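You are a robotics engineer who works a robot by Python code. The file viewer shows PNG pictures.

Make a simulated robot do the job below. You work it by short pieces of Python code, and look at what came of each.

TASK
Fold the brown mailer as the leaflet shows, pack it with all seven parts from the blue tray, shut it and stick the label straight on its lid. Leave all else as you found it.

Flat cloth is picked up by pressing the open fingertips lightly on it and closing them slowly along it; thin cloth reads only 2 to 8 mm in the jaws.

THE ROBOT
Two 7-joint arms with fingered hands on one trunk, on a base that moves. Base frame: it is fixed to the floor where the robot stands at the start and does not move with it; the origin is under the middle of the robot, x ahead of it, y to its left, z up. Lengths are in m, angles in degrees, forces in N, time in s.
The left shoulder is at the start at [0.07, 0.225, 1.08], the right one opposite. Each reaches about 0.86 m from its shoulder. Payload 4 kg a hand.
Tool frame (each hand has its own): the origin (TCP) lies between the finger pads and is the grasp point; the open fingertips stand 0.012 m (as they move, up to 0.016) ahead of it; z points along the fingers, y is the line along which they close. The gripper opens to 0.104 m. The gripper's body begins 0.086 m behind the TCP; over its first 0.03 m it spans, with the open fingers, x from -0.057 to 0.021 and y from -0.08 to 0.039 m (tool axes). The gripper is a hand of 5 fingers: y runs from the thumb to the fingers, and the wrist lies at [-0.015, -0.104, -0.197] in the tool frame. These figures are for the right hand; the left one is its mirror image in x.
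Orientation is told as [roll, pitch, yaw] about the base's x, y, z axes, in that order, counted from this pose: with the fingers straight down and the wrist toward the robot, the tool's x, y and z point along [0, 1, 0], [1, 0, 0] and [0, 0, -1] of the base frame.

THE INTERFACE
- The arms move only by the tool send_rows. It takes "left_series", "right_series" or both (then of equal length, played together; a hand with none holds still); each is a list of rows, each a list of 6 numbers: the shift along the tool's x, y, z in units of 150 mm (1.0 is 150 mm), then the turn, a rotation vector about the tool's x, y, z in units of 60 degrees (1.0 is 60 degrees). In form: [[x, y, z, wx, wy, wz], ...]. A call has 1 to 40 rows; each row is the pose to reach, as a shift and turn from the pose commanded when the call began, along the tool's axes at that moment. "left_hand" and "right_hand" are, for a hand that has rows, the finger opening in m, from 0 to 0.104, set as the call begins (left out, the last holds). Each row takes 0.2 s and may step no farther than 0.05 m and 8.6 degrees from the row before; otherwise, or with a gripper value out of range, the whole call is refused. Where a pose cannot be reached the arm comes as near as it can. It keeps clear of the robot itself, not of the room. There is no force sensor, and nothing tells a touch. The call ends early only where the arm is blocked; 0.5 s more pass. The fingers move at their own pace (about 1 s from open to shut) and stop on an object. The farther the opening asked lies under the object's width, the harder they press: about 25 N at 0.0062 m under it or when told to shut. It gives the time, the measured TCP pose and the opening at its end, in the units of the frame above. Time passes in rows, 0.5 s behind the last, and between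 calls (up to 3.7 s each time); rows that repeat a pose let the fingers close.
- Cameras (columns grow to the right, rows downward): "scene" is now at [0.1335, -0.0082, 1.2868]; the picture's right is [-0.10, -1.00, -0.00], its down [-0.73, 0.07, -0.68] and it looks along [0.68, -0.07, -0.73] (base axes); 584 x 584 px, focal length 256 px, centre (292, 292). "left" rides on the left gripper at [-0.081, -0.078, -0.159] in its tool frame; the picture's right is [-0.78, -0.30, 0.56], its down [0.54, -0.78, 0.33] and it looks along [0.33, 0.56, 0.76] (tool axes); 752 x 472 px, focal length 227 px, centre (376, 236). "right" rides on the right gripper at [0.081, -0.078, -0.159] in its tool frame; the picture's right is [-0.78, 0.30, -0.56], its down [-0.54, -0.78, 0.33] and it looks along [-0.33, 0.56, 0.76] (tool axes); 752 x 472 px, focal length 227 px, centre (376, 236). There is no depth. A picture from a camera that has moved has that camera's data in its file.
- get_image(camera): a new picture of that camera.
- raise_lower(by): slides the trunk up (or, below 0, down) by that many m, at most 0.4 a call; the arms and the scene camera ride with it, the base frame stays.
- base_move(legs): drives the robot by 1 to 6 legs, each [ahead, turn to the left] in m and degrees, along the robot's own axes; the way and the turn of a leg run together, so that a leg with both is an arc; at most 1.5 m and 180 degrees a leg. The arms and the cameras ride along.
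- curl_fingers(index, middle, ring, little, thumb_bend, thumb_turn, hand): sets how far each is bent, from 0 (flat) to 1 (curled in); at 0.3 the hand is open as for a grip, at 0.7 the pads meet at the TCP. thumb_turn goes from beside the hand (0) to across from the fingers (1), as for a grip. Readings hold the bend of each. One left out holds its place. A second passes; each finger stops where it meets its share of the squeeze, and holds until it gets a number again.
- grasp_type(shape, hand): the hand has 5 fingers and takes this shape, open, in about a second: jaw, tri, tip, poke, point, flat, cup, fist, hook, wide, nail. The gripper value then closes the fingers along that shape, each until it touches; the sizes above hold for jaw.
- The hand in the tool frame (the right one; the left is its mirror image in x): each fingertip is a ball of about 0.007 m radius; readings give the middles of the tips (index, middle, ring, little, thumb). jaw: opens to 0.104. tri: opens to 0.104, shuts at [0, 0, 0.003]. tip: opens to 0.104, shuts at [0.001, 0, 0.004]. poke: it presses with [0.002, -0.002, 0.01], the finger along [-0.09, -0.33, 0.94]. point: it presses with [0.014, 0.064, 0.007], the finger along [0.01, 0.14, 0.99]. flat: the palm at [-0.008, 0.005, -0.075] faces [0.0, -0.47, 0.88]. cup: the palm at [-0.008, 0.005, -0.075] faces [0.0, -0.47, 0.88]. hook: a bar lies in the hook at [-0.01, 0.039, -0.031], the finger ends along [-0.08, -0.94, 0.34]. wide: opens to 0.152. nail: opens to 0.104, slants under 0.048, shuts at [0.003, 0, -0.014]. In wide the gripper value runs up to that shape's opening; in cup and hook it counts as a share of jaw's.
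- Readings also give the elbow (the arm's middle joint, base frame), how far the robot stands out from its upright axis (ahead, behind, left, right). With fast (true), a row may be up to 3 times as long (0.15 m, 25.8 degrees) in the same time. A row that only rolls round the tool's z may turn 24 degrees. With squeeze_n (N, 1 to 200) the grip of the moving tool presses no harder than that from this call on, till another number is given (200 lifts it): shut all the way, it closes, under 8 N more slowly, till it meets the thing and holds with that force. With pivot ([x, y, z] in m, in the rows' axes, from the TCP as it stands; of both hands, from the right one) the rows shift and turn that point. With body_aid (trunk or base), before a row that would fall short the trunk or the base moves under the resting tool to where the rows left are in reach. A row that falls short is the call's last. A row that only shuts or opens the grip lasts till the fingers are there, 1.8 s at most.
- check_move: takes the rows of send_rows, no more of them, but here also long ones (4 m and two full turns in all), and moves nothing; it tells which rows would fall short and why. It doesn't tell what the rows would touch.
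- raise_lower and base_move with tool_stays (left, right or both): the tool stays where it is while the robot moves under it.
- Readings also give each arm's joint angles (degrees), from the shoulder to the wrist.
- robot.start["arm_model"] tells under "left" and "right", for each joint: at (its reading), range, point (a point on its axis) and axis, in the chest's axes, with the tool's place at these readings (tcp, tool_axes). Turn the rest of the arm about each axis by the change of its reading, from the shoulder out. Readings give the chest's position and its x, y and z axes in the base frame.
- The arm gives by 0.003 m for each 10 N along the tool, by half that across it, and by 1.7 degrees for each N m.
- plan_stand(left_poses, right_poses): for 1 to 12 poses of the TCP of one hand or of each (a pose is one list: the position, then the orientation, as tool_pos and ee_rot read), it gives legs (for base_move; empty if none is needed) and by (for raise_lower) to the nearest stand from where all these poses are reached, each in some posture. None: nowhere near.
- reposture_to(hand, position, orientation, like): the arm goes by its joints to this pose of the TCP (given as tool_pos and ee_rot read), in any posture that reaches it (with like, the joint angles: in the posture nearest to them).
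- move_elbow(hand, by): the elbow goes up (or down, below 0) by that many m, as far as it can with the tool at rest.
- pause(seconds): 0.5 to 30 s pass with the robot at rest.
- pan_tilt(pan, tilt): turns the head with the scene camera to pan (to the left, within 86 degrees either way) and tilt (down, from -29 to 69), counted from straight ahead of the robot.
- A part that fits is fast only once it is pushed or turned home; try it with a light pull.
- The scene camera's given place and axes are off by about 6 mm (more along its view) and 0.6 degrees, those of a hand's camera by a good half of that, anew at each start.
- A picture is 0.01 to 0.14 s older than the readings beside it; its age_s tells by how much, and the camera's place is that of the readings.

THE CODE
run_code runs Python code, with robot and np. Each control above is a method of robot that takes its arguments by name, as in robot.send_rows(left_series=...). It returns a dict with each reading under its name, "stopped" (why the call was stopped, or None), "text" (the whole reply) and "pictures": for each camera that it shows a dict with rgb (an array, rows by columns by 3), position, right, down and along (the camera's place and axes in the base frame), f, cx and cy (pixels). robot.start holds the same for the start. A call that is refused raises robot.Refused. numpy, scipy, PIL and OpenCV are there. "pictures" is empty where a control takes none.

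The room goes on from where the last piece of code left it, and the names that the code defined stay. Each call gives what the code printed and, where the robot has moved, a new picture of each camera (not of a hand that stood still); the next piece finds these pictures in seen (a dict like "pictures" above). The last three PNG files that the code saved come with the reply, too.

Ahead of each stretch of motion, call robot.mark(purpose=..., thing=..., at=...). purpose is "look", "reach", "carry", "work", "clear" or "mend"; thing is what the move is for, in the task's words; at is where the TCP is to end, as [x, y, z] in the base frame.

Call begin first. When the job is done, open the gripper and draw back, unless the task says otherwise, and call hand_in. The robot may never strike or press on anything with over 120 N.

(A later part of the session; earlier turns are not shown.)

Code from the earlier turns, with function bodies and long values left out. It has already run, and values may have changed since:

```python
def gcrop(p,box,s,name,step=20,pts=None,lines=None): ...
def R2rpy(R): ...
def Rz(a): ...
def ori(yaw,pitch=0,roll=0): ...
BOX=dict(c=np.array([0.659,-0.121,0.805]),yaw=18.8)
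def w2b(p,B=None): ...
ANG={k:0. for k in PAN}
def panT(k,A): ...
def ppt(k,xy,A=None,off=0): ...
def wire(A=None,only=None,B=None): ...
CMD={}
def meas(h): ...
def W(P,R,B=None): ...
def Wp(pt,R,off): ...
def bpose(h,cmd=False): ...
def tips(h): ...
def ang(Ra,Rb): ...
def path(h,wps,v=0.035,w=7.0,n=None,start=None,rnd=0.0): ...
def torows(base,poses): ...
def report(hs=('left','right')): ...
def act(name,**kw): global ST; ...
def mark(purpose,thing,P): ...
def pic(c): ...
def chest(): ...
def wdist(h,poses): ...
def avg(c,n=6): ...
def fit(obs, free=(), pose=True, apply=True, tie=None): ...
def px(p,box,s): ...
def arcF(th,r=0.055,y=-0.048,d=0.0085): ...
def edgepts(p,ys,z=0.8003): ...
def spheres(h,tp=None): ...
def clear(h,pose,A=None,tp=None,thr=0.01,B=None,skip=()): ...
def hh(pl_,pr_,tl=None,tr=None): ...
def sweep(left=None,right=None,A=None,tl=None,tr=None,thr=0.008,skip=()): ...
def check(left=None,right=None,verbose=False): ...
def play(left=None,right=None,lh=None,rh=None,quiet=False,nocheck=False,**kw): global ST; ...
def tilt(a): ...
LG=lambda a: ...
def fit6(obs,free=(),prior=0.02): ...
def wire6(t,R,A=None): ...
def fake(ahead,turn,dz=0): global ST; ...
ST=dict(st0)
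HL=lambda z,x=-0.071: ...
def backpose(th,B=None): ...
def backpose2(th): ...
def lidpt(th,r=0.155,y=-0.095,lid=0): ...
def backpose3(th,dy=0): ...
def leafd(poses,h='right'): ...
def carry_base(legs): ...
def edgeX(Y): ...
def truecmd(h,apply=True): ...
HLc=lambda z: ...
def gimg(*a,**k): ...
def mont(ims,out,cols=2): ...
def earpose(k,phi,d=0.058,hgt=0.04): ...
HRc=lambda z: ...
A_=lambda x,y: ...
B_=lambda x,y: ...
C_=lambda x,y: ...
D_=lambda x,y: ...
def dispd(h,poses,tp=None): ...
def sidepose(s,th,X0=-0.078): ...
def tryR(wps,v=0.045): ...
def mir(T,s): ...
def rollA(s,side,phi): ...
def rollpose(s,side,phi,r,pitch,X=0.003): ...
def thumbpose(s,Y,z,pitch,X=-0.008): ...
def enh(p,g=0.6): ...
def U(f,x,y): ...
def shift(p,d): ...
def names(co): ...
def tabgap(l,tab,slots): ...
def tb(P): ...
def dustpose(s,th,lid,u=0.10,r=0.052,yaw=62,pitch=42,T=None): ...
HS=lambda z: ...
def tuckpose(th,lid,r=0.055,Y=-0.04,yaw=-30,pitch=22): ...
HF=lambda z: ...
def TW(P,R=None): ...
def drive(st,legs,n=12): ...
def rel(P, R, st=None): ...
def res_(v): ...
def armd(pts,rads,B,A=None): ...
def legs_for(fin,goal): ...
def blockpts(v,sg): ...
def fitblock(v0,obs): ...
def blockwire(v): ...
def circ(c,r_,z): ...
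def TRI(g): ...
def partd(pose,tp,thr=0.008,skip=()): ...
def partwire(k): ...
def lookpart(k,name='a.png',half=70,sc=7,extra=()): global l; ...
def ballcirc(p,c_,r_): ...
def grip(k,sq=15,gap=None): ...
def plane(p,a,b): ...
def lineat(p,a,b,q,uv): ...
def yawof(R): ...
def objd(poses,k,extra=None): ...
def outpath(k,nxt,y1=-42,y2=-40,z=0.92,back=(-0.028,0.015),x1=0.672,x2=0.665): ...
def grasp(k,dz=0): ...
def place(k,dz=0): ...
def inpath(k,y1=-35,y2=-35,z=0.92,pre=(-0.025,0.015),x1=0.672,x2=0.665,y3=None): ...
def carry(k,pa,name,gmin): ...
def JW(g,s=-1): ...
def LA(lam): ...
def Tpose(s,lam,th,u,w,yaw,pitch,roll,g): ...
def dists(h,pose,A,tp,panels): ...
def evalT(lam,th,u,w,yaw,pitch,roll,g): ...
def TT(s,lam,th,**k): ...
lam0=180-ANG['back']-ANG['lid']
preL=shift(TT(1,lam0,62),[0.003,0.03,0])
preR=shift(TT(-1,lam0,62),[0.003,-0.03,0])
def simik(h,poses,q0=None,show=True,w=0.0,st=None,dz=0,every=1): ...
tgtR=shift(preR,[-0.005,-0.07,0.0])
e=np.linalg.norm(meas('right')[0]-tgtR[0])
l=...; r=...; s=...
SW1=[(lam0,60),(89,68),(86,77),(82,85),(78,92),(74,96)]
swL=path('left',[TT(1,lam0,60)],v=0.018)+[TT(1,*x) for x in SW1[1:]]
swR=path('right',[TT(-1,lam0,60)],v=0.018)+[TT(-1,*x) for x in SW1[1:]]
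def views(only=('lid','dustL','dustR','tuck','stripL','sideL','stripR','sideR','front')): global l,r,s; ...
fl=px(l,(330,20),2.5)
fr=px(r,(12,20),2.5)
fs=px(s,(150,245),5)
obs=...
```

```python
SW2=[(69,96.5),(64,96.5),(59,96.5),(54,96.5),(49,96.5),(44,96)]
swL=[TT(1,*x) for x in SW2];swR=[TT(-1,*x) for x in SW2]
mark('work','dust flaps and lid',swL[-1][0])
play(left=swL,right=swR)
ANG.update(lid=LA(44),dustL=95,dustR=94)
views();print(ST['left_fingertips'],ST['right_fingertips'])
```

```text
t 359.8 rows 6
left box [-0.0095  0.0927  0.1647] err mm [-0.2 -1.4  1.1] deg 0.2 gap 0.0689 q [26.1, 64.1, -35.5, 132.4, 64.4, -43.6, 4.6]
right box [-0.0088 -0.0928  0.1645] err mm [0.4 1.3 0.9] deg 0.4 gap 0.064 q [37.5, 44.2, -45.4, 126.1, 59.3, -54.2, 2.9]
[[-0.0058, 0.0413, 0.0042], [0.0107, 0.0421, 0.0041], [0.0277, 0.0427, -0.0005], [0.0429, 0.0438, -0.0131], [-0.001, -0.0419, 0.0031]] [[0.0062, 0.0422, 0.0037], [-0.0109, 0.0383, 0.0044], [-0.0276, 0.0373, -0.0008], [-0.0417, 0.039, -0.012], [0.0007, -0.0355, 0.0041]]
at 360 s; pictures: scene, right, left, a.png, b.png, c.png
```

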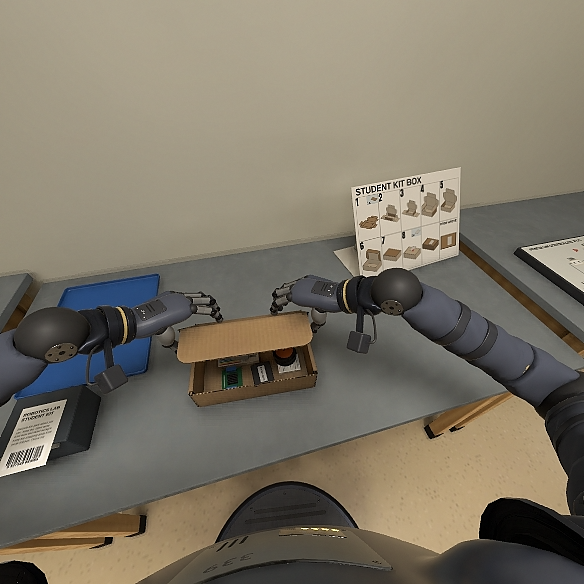

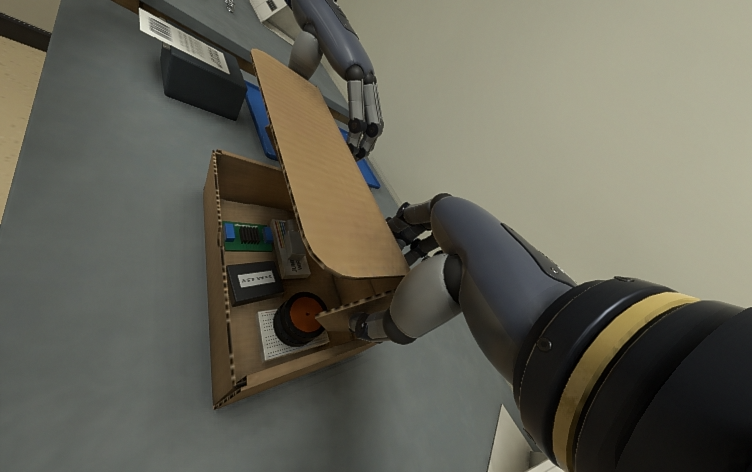

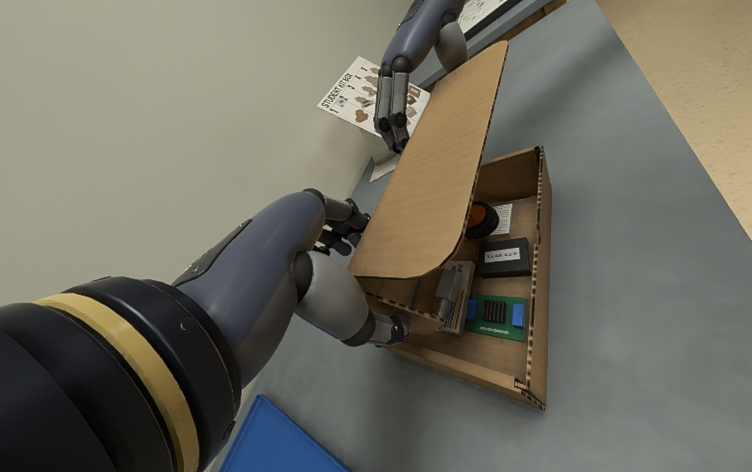

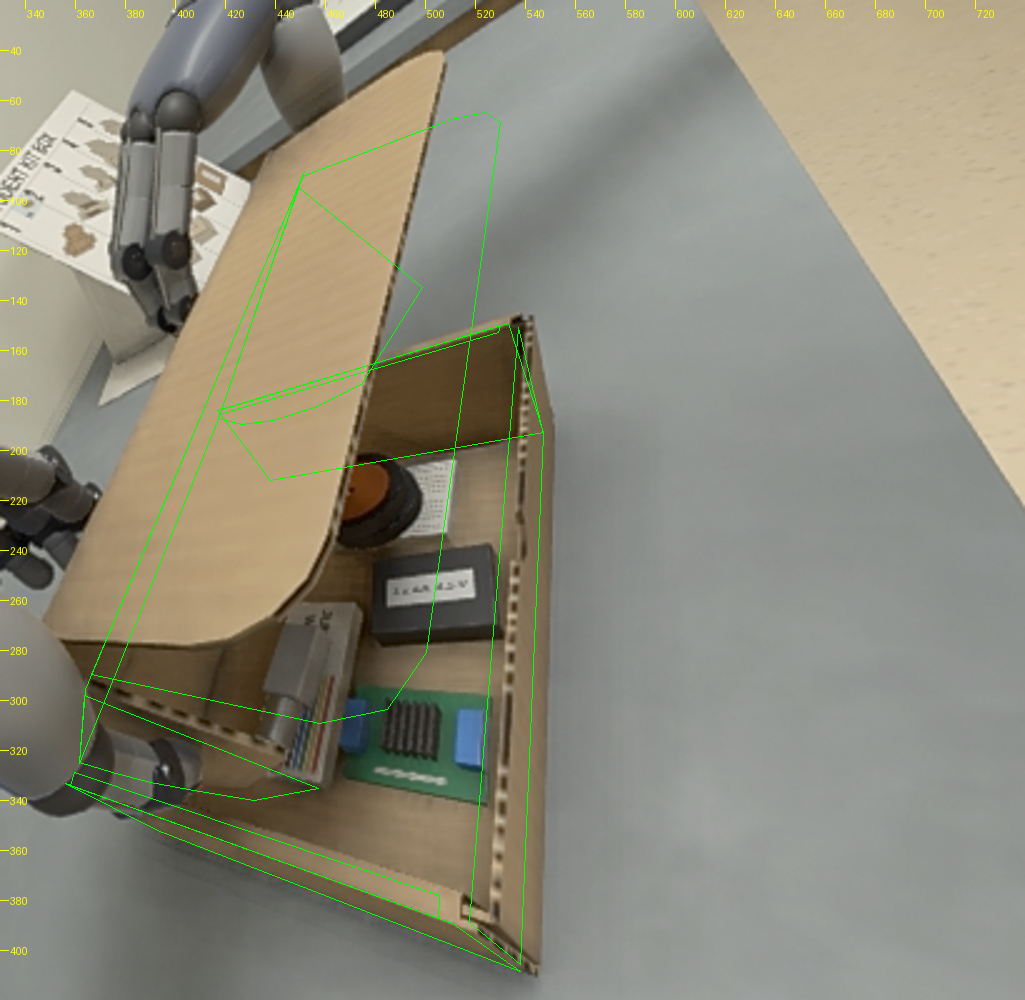

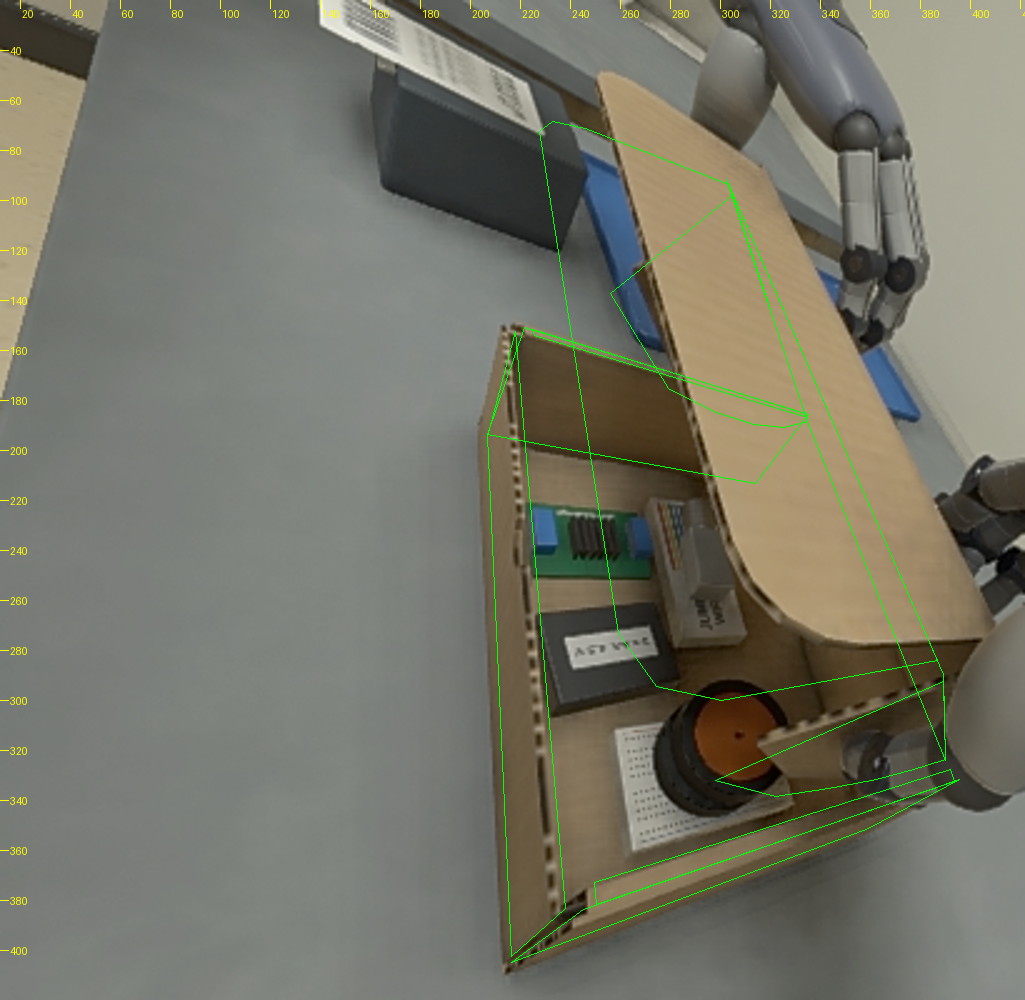

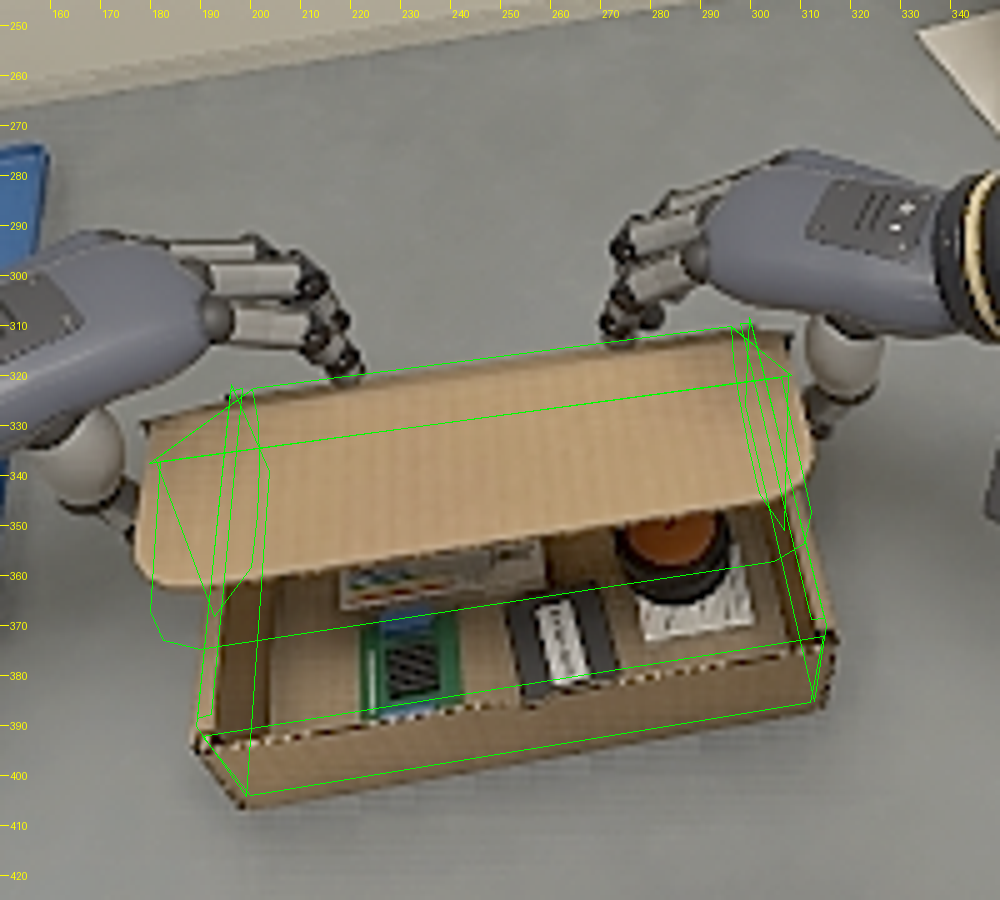

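```python
gcrop(enh(l,0.55),(340,250,480,370),7,'a.png',step=10);gcrop(enh(r,0.55),(280,250,420,370),7,'b.png',step=10)
gcrop(enh(l,0.55),(400,20,570,200),5,'c.png',step=10)
```

```text
at 360 s; pictures: a.png, b.png, c.png
```

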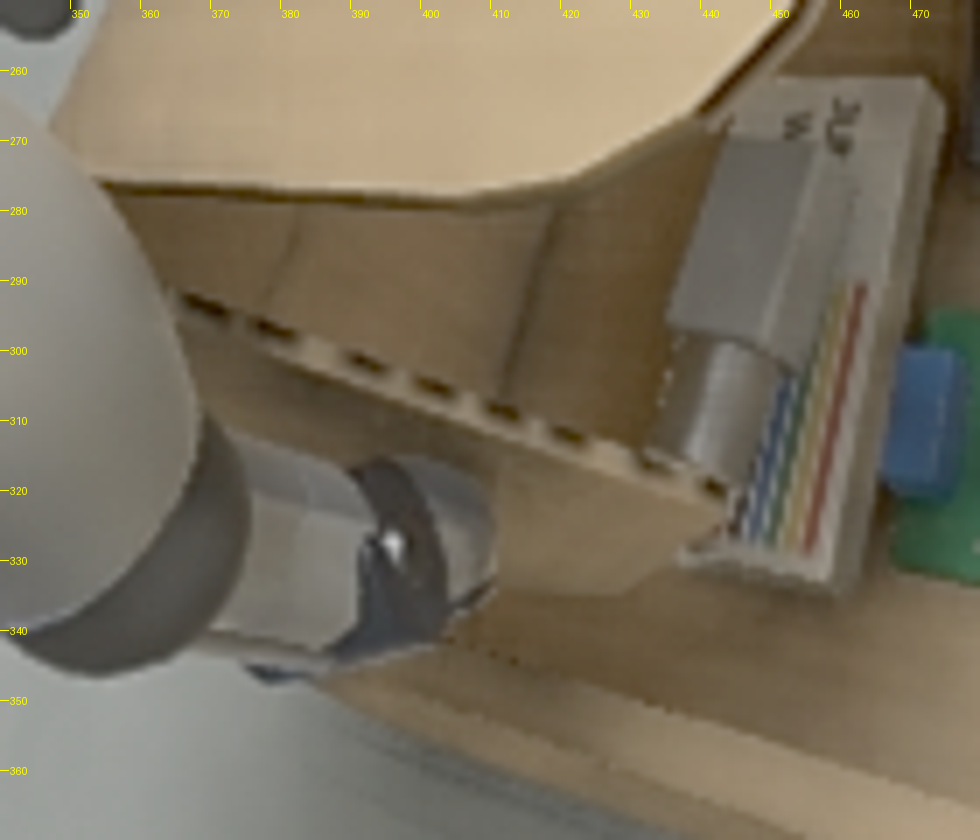

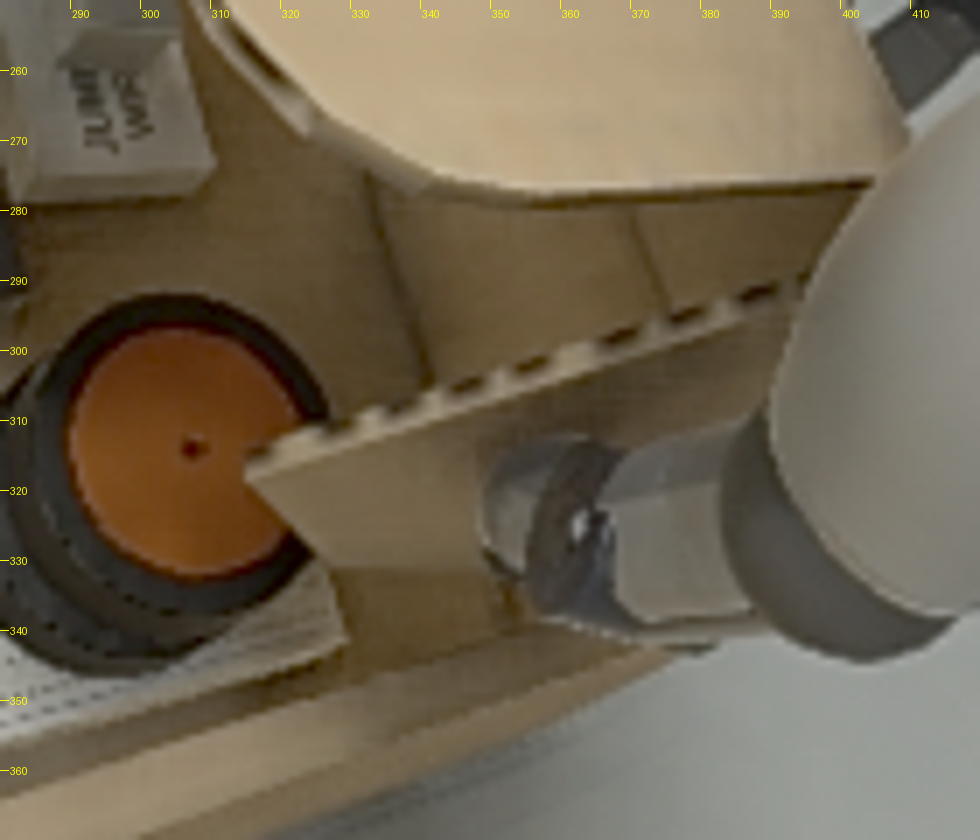

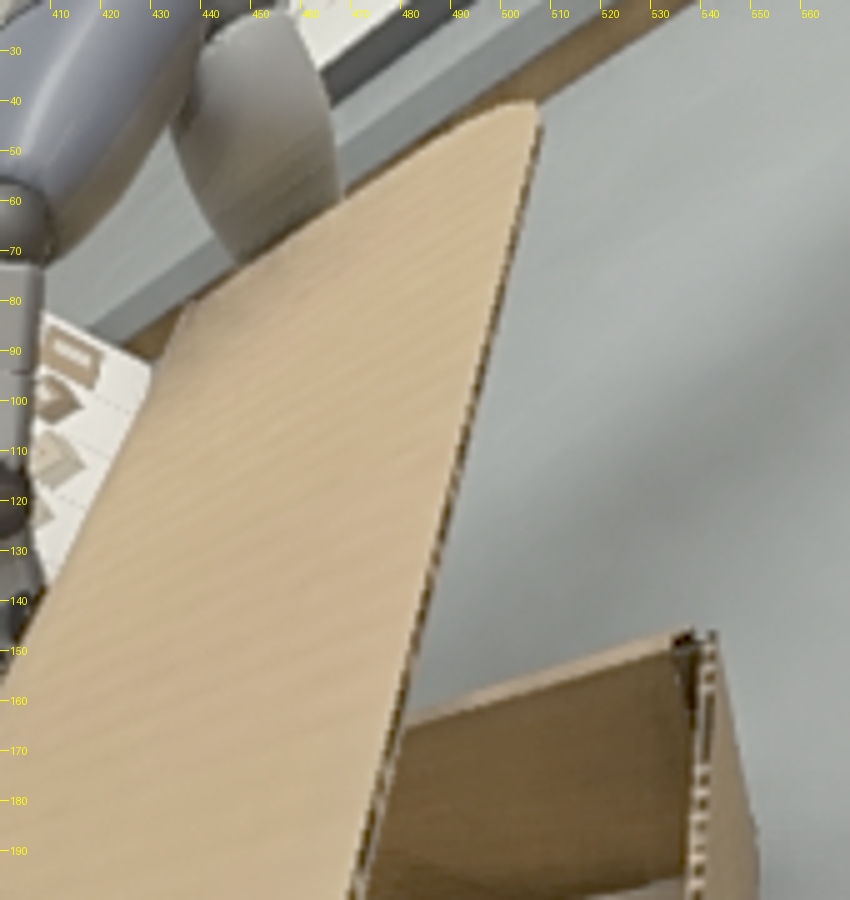

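```python
fa=px(l,(340,250),7);fb=px(r,(280,250),7);fc=px(l,(400,20),5);fl=px(l,(330,20),2.5);fr=px(r,(12,20),2.5);fs=px(s,(150,245),5)
obs=[fa(735,500,'dustL',(0.303,0.191)),fa(622,592,'dustL',(0.239,0.191)),fb(247,465,'dustR',(0.303,-0.191)),fb(328,565,'dustR',(0.239,-0.191)),
fc(190,303,'lid',(0.334,-0.119)),fc(713,632,'front',(-0.163,-0.132)),fr(503,326,'front',(-0.163,0.132)),fr(762,166,'lid',(0.334,0.119)),
fs(143,424,'lid',(0.334,0.121)),fs(790,334,'lid',(0.334,-0.121)),fs(243,808,'floor',(-0.0865,0.133)),fs(822,710,'floor',(-0.0865,-0.133)),
fc(541,125,'tuck',(0.406,-0.1)),fa(812,15,'tuck',(0.406,0.1)),fr(600,82,'tuck',(0.406,0.1)),fb(215,20,'tuck',(0.406,-0.1))]
fit(obs,free=('lid','dustL','dustR','tuck'))
def lam(): return 180-ANG['back']-ANG['lid']
def onpanel(h,k,i):
    P,R=meas(h);Rk,t=panT(k,ANG);return (w2b(P+R@np.array(ST[h+'_fingertips'][i]))-t)@Rk
print(lam(),onpanel('left','dustL',4)-[0.165,0.121,0],onpanel('right','dustR',4)-[0.165,-0.121,0]);print([ (onpanel(h,'lid',i)-[0.165,0,0]).round(4) for h in('left','right') for i in (0,1)])
print([ppt('dust'+n,(0.239,s_*0.191)).round(4) for n,s_ in (('L',1),('R',-1))],[ppt('dust'+n,(0.21,s_*0.175)).round(4) for n,s_ in (('L',1),('R',-1))])
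views()
```

```text
c [ 0.7244 -0.0524  0.8003] yaw 5.2 {'lid': 36.8, 'dustL': 94.8, 'dustR': 98.5, 'tuck': 53.3} res [-2.1  0.3  0.5 -0.5 -0.9  0.1 -1.   0.  -2.8  1.2 -0.6  0.8 -0.5  0.7  2.4  0.6  0.9 -2.1  0.7 -1.4  1.2  0.1  0.4 -0.1 -1.6  1.1  0.6 -5.1 -1.5  0.  -4.4
 -3.2]
51.671909975258366 [ 0.1222  0.0447 -0.0086] [ 0.1205 -0.0419 -0.0014]
[array([ 0.1184,  0.0587, -0.004 ]), array([ 0.11  ,  0.0676, -0.0151]), array([ 0.1189, -0.0534, -0.0045]), array([ 0.1098, -0.066 , -0.0127])]
[array([-0.0162,  0.1152,  0.0944]), array([-0.0158, -0.1106,  0.0947])] [array([0.0143, 0.1165, 0.0816]), array([ 0.0146, -0.113 ,  0.0818])]
at 360 s; pictures: a.png, b.png, c.png
```

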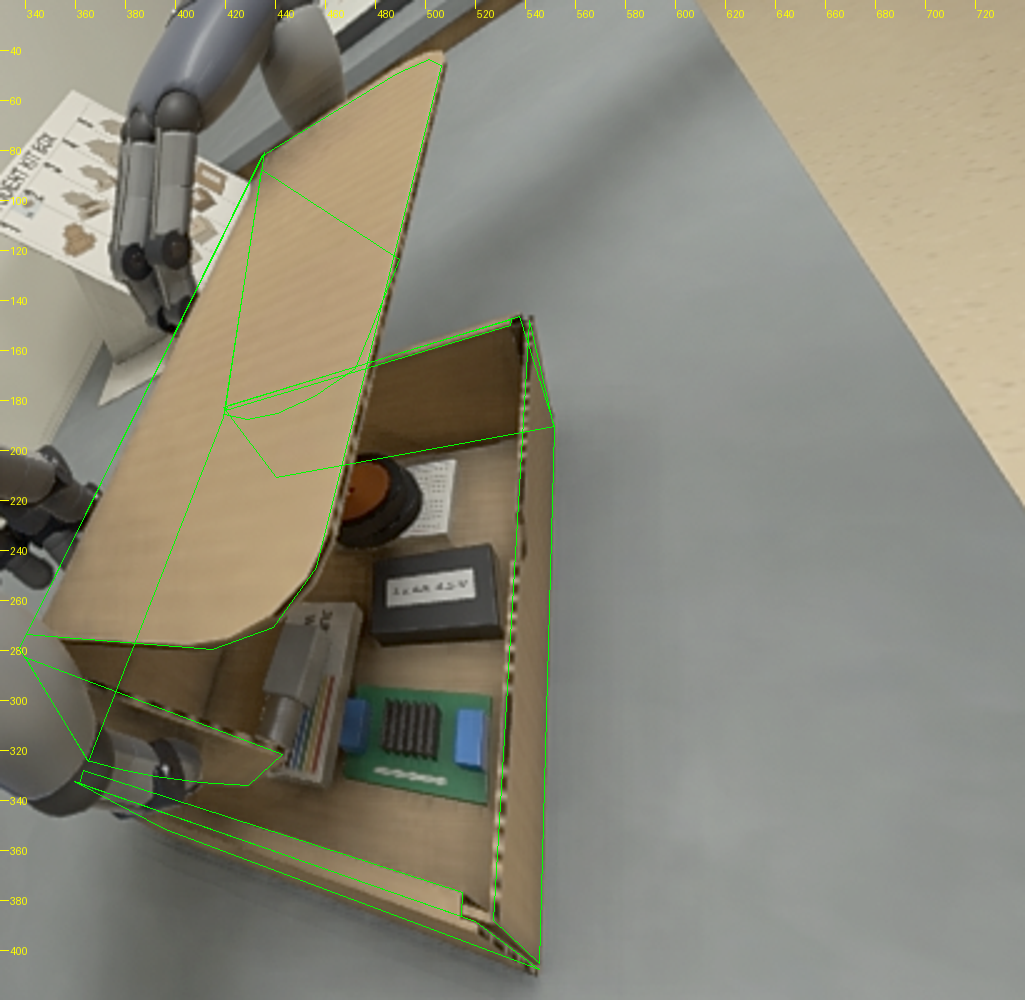

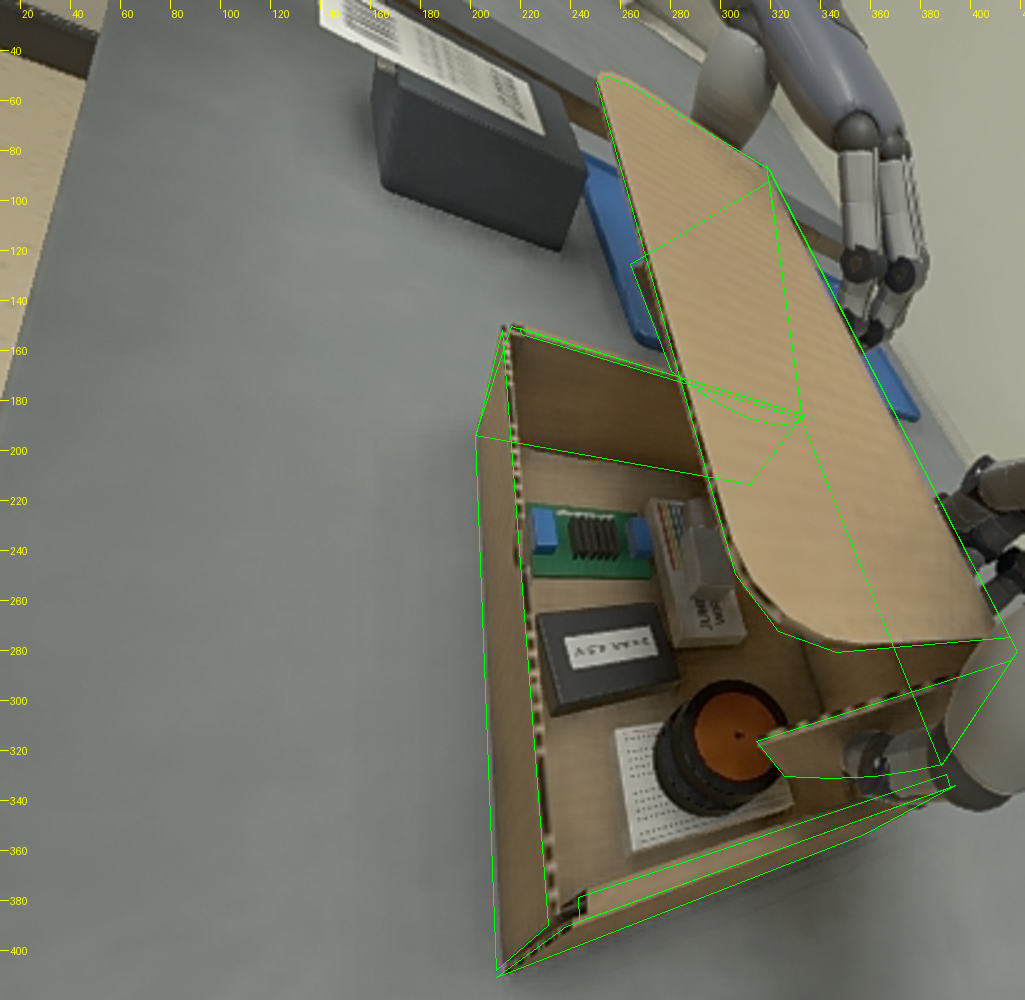

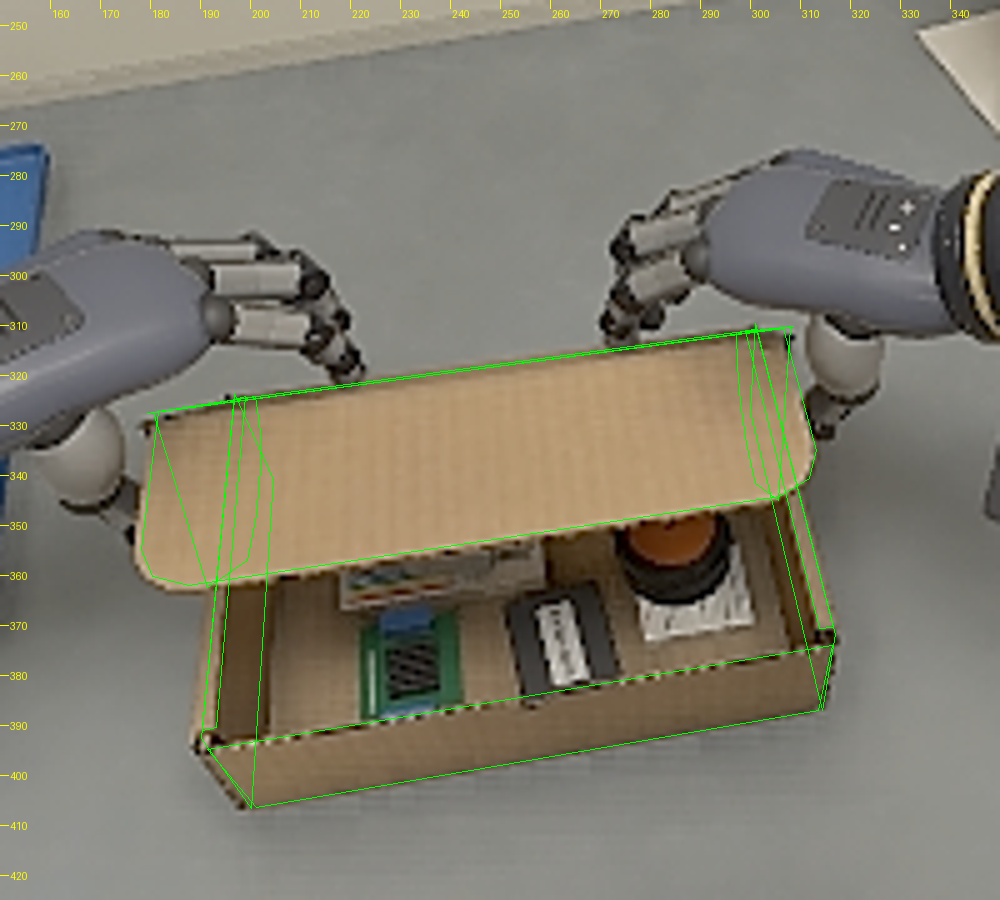

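```python
SW3=[(39,96),(34,95.5),(30,94),(26,92),(23,90),(21.5,89)]
def cont(h,s_,SW,k=3):
    d=CMD[h][0]-TT(s_,44,96)[0];d=w2b(BOX['c']+d);out=[]
    for i,x in enumerate(SW):
        p=TT(s_,*x);f=max(0,1-(i+1)/k);out.append(shift(p,[d[0]*f,d[1],0]))
    return out
swL=cont('left',1,SW3);swR=cont('right',-1,SW3)
print(np.round([w2b(p[0]) for p in swL],4),np.round([w2b(p[0]) for p in swR],4))
print(clear('left',swL[-1],{'lid':LA(22),'dustL':90},thr=0.012),clear('right',swR[-1],{'lid':LA(22),'dustR':90},thr=0.012))
mark('work','dust flaps and lid',swL[-1][0])
play(left=swL,right=swR)
ANG.update(lid=LA(23),dustL=90,dustR=90)
views();print(ST['left_fingertips'],ST['right_fingertips'])
```

```text
[[-0.0111  0.0964  0.1532]
 [-0.0173  0.0967  0.1424]
 [-0.0219  0.0976  0.1336]
 [-0.024   0.0987  0.1248]
 [-0.0252  0.0998  0.1181]
 [-0.0257  0.1004  0.1148]] [[-0.0115 -0.0918  0.1532]
 [-0.0175 -0.0921  0.1424]
 [-0.0219 -0.0929  0.1336]
 [-0.024  -0.0941  0.1248]
 [-0.0252 -0.0952  0.1181]
 [-0.0257 -0.0957  0.1148]]
{'lid:index_tip': 0, 'dustL:thumb_tip': 2, 'lid:middle_tip': 5, 'lid:index': 6, 'dustL:thumb': 6, 'stripL:thumb_tip': 8, 'sideL:thumb_tip': 9, 'innerL:thumb_tip': 9} {'dustR:thumb_tip': -8, 'dustR:thumb': -3, 'lid:index_tip': 0, 'lid:middle_tip': 3, 'lid:thumb': 6, 'lid:index': 7, 'stripR:thumb_tip': 10, 'innerR:thumb_tip': 10, 'lid:ring_tip': 12, 'lid:middle': 12}
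t 362.0 rows 6
left box [-0.0256  0.1002  0.1154] err mm [ 0.  -0.2  0.6] deg 0.3 gap 0.0616 q [16.3, 66.1, -37.2, 132.9, 56.5, -35.1, 4.6]
right box [-0.0268 -0.097   0.1151] err mm [-1.1 -1.3  0.3] deg 0.2 gap 0.0636 q [29.1, 47.1, -47.1, 127.3, 54.0, -47.4, 1.0]
[[-0.0057, 0.0388, 0.0042], [0.0113, 0.036, 0.004], [0.0278, 0.0331, -0.0005], [0.0424, 0.0337, -0.0122], [0.0002, -0.0406, 0.0027]] [[0.006, 0.041, 0.0042], [-0.0114, 0.0366, 0.0045], [-0.0274, 0.0322, -0.0003], [-0.0424, 0.0343, -0.0115], [-0.001, -0.042, 0.0029]]
at 362 s; pictures: scene, right, left, a.png, b.png, c.png
```

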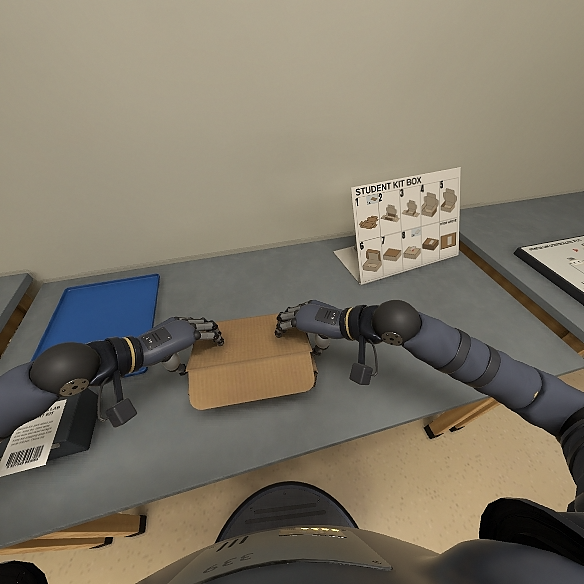

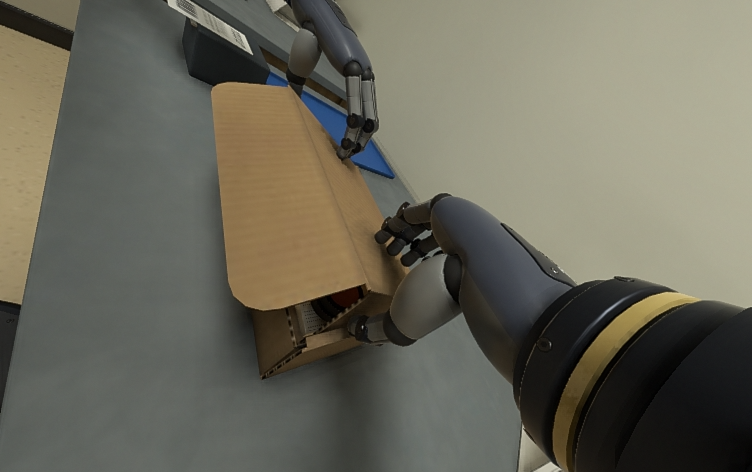

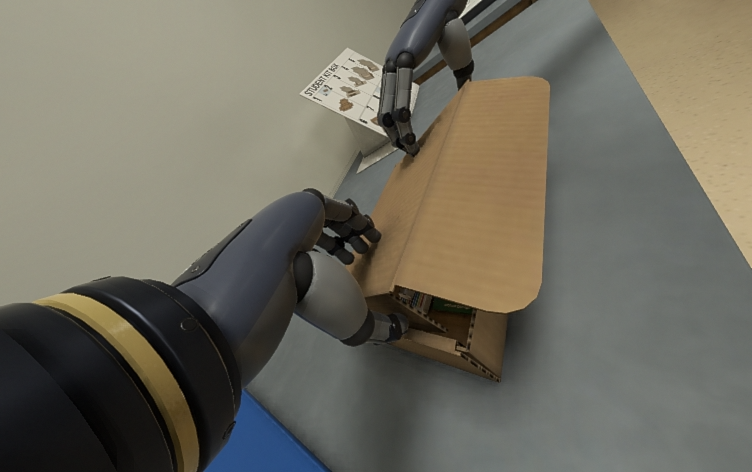

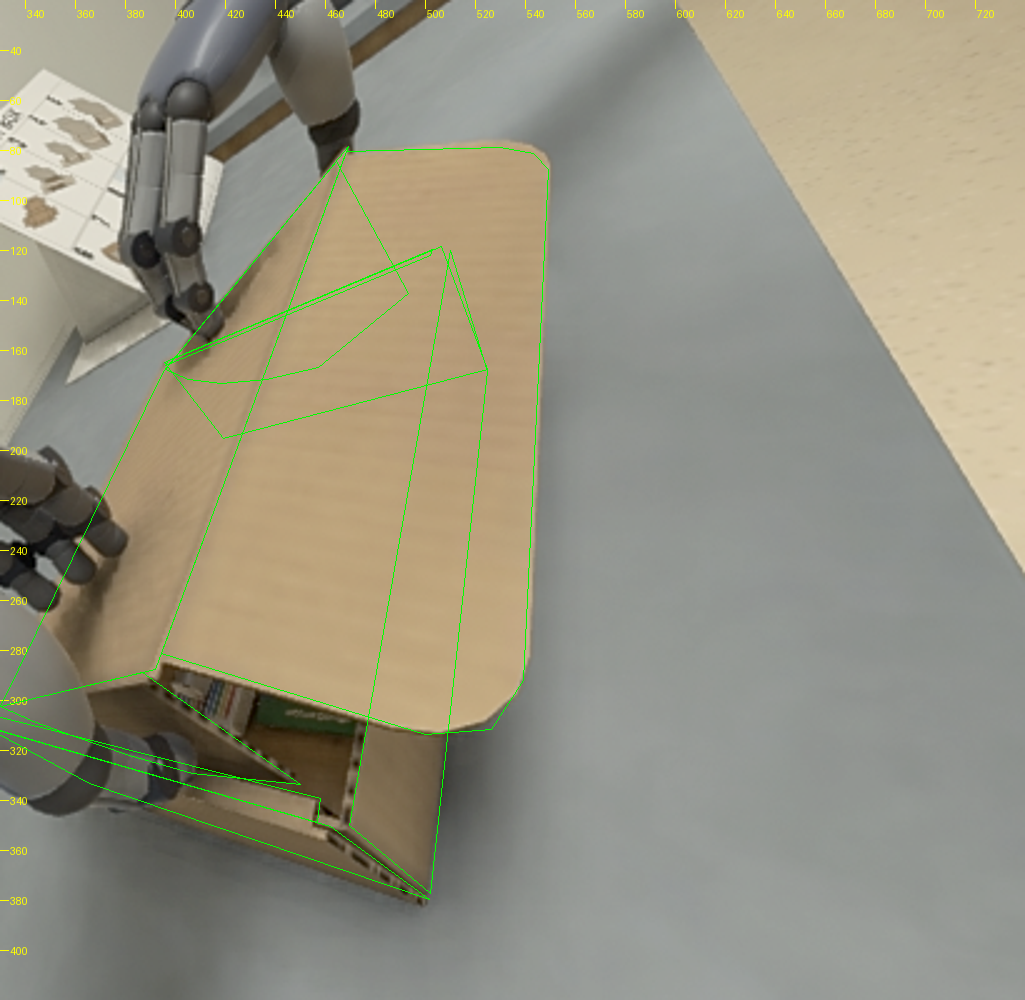

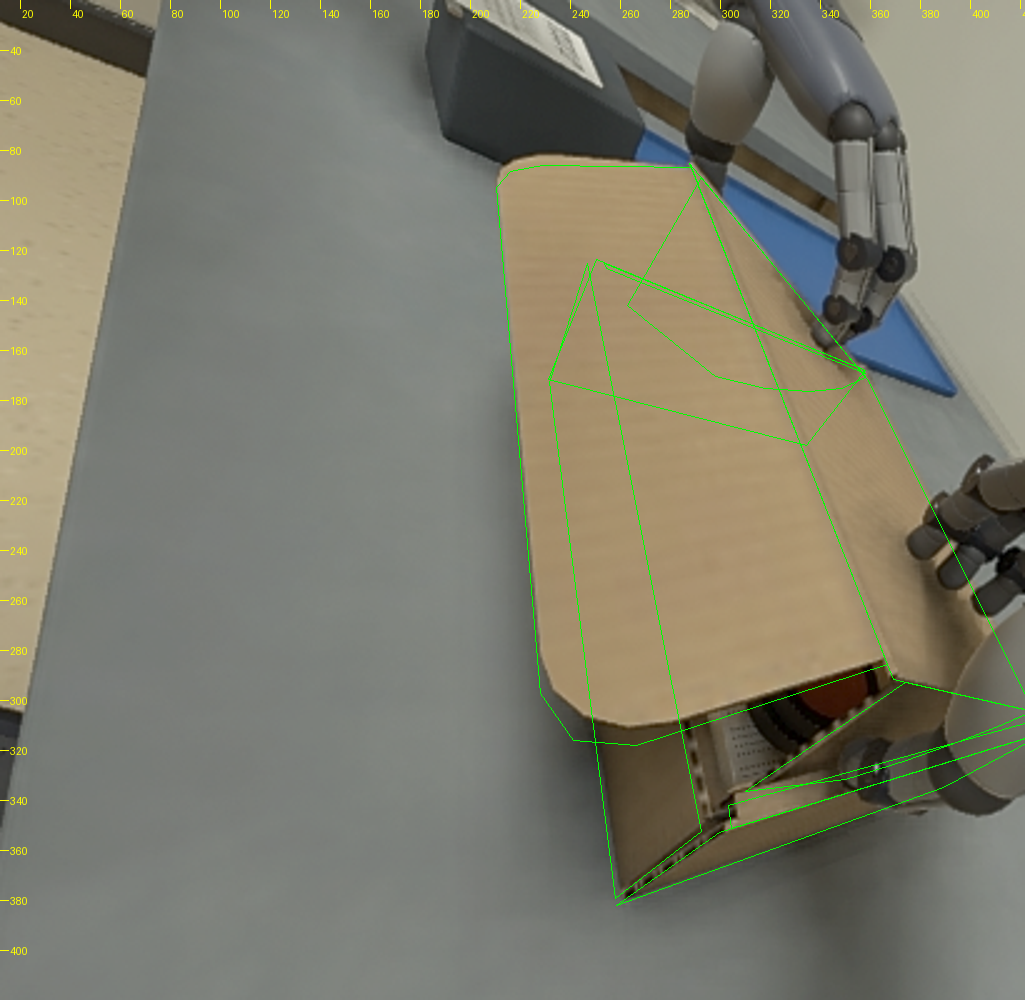

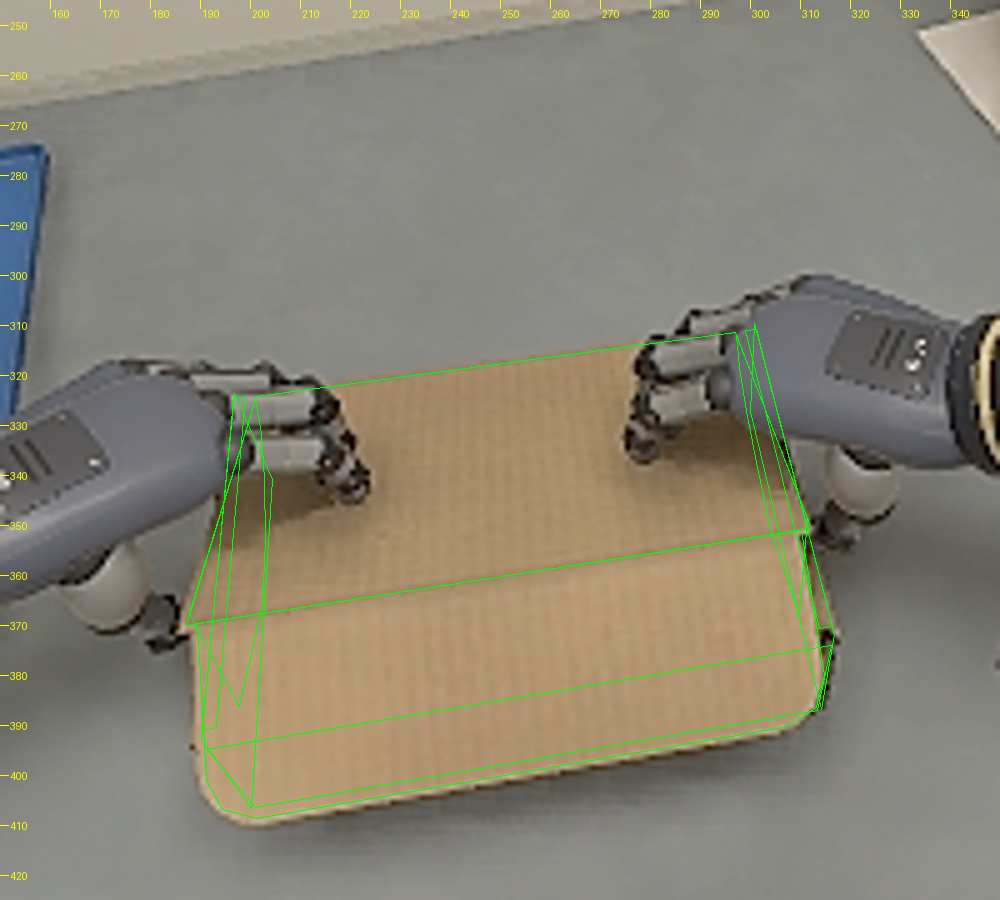

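```python
def stoppose(s_,yaw,pitch,g,Y=-0.02,z=0.062,roll=0):
    h='left' if s_>0 else 'right';T=JW(g,s_);R=ori(-s_*yaw,pitch,s_*roll)
    tips=T[:4]@R.T;i=np.argmin(tips[:,0]+ (tips[:,2]>tips[:,2].min()+0.012)*1.0)
    xb=ppt('back',(0.0865+z,0))[0]+0.0012+0.007
    return W(np.array([xb,Y,z])-tips[i],R)
def lamtouch(h,pose,tp,sel=lambda n:n.startswith('thumb')):
    for la in np.arange(5,60,0.5):
        d,nm=dists(h,pose,{'lid':LA(la)},tp,['lid']);m=np.array([sel(n) for n in nm])
        if d['lid'][m].min()<0: return la
    return 60
st2=(0.274-0.11,-0.1078,0.7)
def wd2(h,poses,st=st2,dz=0):
    s_=1 if h=='left' else -1;sh=np.array([st[0],st[1],1.1987+dz])+Rz(st[2])@np.array([0.07,s_*0.225,0]);return np.array([np.linalg.norm(P+R@np.array([s_*0.015,-0.104,-0.197])-sh) for P,R in poses])
for yaw in (15,30,45,60):
    for g in (0.06,0.08,0.1):
        for pitch in (-15,-20,-25,-30,-35,-40):
            po=stoppose(-1,yaw,pitch,g);la=lamtouch('right',po,JW(g,-1))
            if 27<=la<=35:
                d,nm=dists('right',po,{'lid':LA(la)},JW(g,-1),['lid','back']);oth=np.array([not n.endswith('_tip') for n in nm])
                Rk,t=panT('lid',{**ANG,'lid':LA(la)});f=(w2b(po[0]+po[1]@JW(g,-1)[4])-t)@Rk
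                print(yaw,g,pitch,'lam',la,'u %.3f Y %.3f'%(f[0]-0.165,f[1]),'oth',round(min(d['lid'][oth].min(),d['back'][oth].min())*1000),'wd R %.3f'%wd2('right',[po])[0],'L %.3f'%wd2('left',[stoppose(1,yaw,pitch,g,Y=0.0)])[0])
```

```text
15 0.08 -40 lam 30.0 u 0.073 Y -0.044 oth 5 wd R 0.659 L 0.625
15 0.1 -40 lam 32.5 u 0.093 Y -0.048 oth 3 wd R 0.650 L 0.617
30 0.06 -40 lam 30.0 u 0.048 Y -0.054 oth 6 wd R 0.672 L 0.639
30 0.08 -35 lam 27.0 u 0.066 Y -0.064 oth 4 wd R 0.642 L 0.609
30 0.08 -40 lam 34.0 u 0.067 Y -0.061 oth 5 wd R 0.664 L 0.630
30 0.1 -35 lam 29.5 u 0.084 Y -0.072 oth 2 wd R 0.634 L 0.600
45 0.06 -35 lam 28.5 u 0.039 Y -0.067 oth 4 wd R 0.656 L 0.623
45 0.08 -35 lam 33.5 u 0.055 Y -0.079 oth 4 wd R 0.648 L 0.615
45 0.1 -30 lam 28.5 u 0.070 Y -0.094 oth 1 wd R 0.621 L 0.588
60 0.06 -30 lam 30.5 u 0.026 Y -0.079 oth 3 wd R 0.645 L 0.612
60 0.1 -25 lam 30.0 u 0.049 Y -0.113 oth -1 wd R 0.617 L 0.583
at 362 s; pictures: none, as the robot has not moved
```

```python
x,y,hd=ST['robot x, y, heading'];st2=(x-0.065,y-0.0008,hd)
KP=dict(Y=-0.03,yaw=45,pitch=24,g=0.06)
def Kpose(la,th,r_,**k):
    p={**KP,**k};pt=ppt('tuck',(0.334+r_,p['Y']),{'tuck':th,'lid':LA(la)},-0.0087)
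    return Wp(pt,ori(p['yaw'],p['pitch']),JW(p['g'],-1)[4])
fing=lambda n:not n.startswith('thumb') and n not in('palm','wrist','camera')
for yaw in (35,45,55):
  for g in (0.045,0.06):
    for pitch in (20,25,30):
        po=Kpose(28,104,0.04,yaw=yaw,pitch=pitch,g=g);A={'lid':LA(28),'tuck':104}
        d,nm=dists('right',po,A,JW(g,-1),['lid','tuck']);ft=np.array([n.endswith('_tip') and n!='thumb_tip' for n in nm]);oth=np.array([not n.endswith('_tip') for n in nm])
        Rk,t=panT('lid',{**ANG,**A});f=(w2b(po[0]+po[1]@JW(g,-1)[0])-t)@Rk
        print(yaw,g,pitch,'finger gap %.0f'%(d['lid'][ft].min()*1000),'u %.3f'%(f[0]-0.165),'oth %.0f'%(min(d['lid'][oth].min(),d['tuck'][oth].min())*1000),'wd',wd2('right',[Kpose(32,50,0.058,yaw=yaw,pitch=pitch,g=g),po],st2).round(3))
for yaw,g,pitch in ((15,0.08,-40),(30,0.08,-37.5),(30,0.1,-36),(45,0.08,-33.5),(45,0.09,-32.5)):
    po=stoppose(1,yaw,pitch,g,Y=-0.01);print(yaw,g,pitch,lamtouch('left',po,JW(g,1)),wd2('left',[po],st2).round(3),end=' ')
    _=simik('left',path('left',[po],n=10),st=st2,w=0.02,every=100)
```

```text
35 0.045 20 finger gap -8 u 0.139 oth -4 wd [0.282 0.323]
35 0.045 25 finger gap -8 u 0.143 oth -1 wd [0.273 0.316]
35 0.045 30 finger gap -5 u 0.147 oth 2 wd [0.267 0.311]
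35 0.06 20 finger gap -2 u 0.131 oth 5 wd [0.288 0.329]
35 0.06 25 finger gap 3 u 0.136 oth 8 wd [0.279 0.321]
35 0.06 30 finger gap 7 u 0.141 oth 9 wd [0.271 0.315]
45 0.045 20 finger gap -6 u 0.145 oth -8 wd [0.291 0.333]
45 0.045 25 finger gap -6 u 0.149 oth -4 wd [0.283 0.326]
45 0.045 30 finger gap -8 u 0.152 oth -1 wd [0.277 0.322]
45 0.06 20 finger gap -6 u 0.139 oth 1 wd [0.297 0.338]
45 0.06 25 finger gap -1 u 0.143 oth 5 wd [0.288 0.331]
45 0.06 30 finger gap 3 u 0.148 oth 8 wd [0.281 0.325]
55 0.045 20 finger gap -3 u 0.153 oth -6 wd [0.306 0.347]
55 0.045 25 finger gap -7 u 0.156 oth -8 wd [0.299 0.342]
55 0.045 30 finger gap -5 u 0.159 oth -5 wd [0.294 0.339]
55 0.06 20 finger gap -6 u 0.148 oth -4 wd [0.31  0.352]
55 0.06 25 finger gap -6 u 0.152 oth 1 wd [0.303 0.346]
55 0.06 30 finger gap -2 u 0.156 oth 5 wd [0.298 0.342]
15 0.08 -40 30.0 [0.586] [ 31.  52. -41. 120.  60. -51.   3.] err 0 margin 24 elbow [-0.29  0.46  0.22]
[ 70.   8. -65.  55.  63. -98.  31.] err 0 margin 17 elbow [-0.12  0.22  0.29]
30 0.08 -37.5 30.5 [0.58] [ 32.  53. -42. 119.  61. -50.   1.] err 0 margin 25 elbow [-0.29  0.46  0.23]
[ 71.   9. -67.  57.  63. -96.  17.] err 0 margin 19 elbow [-0.12  0.22  0.29]
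30 0.1 -36 31.0 [0.565] [ 31.  53. -41. 119.  61. -50.   1.] err 0 margin 25 elbow [-0.29  0.46  0.23]
[ 70.  12. -66.  63.  63. -96.  20.] err 0 margin 19 elbow [-0.12  0.24  0.29]
45 0.08 -33.5 31.0 [0.57] [ 32.  53. -42. 119.  63. -49.  -1.] err 0 margin 25 elbow [-0.29  0.46  0.23]
[ 70.  12. -68.  62.  64. -92.   4.] err 0 margin 23 elbow [-0.12  0.24  0.29]
45 0.09 -32.5 31.0 [0.561] [ 32.  54. -42. 119.  63. -49.  -1.] err 0 margin 25 elbow [-0.29  0.46  0.23]
[ 69.  14. -67.  65.  64. -92.   5.] err 0 margin 23 elbow [-0.12  0.25  0.29]
at 362 s; pictures: none, as the robot has not moved
```

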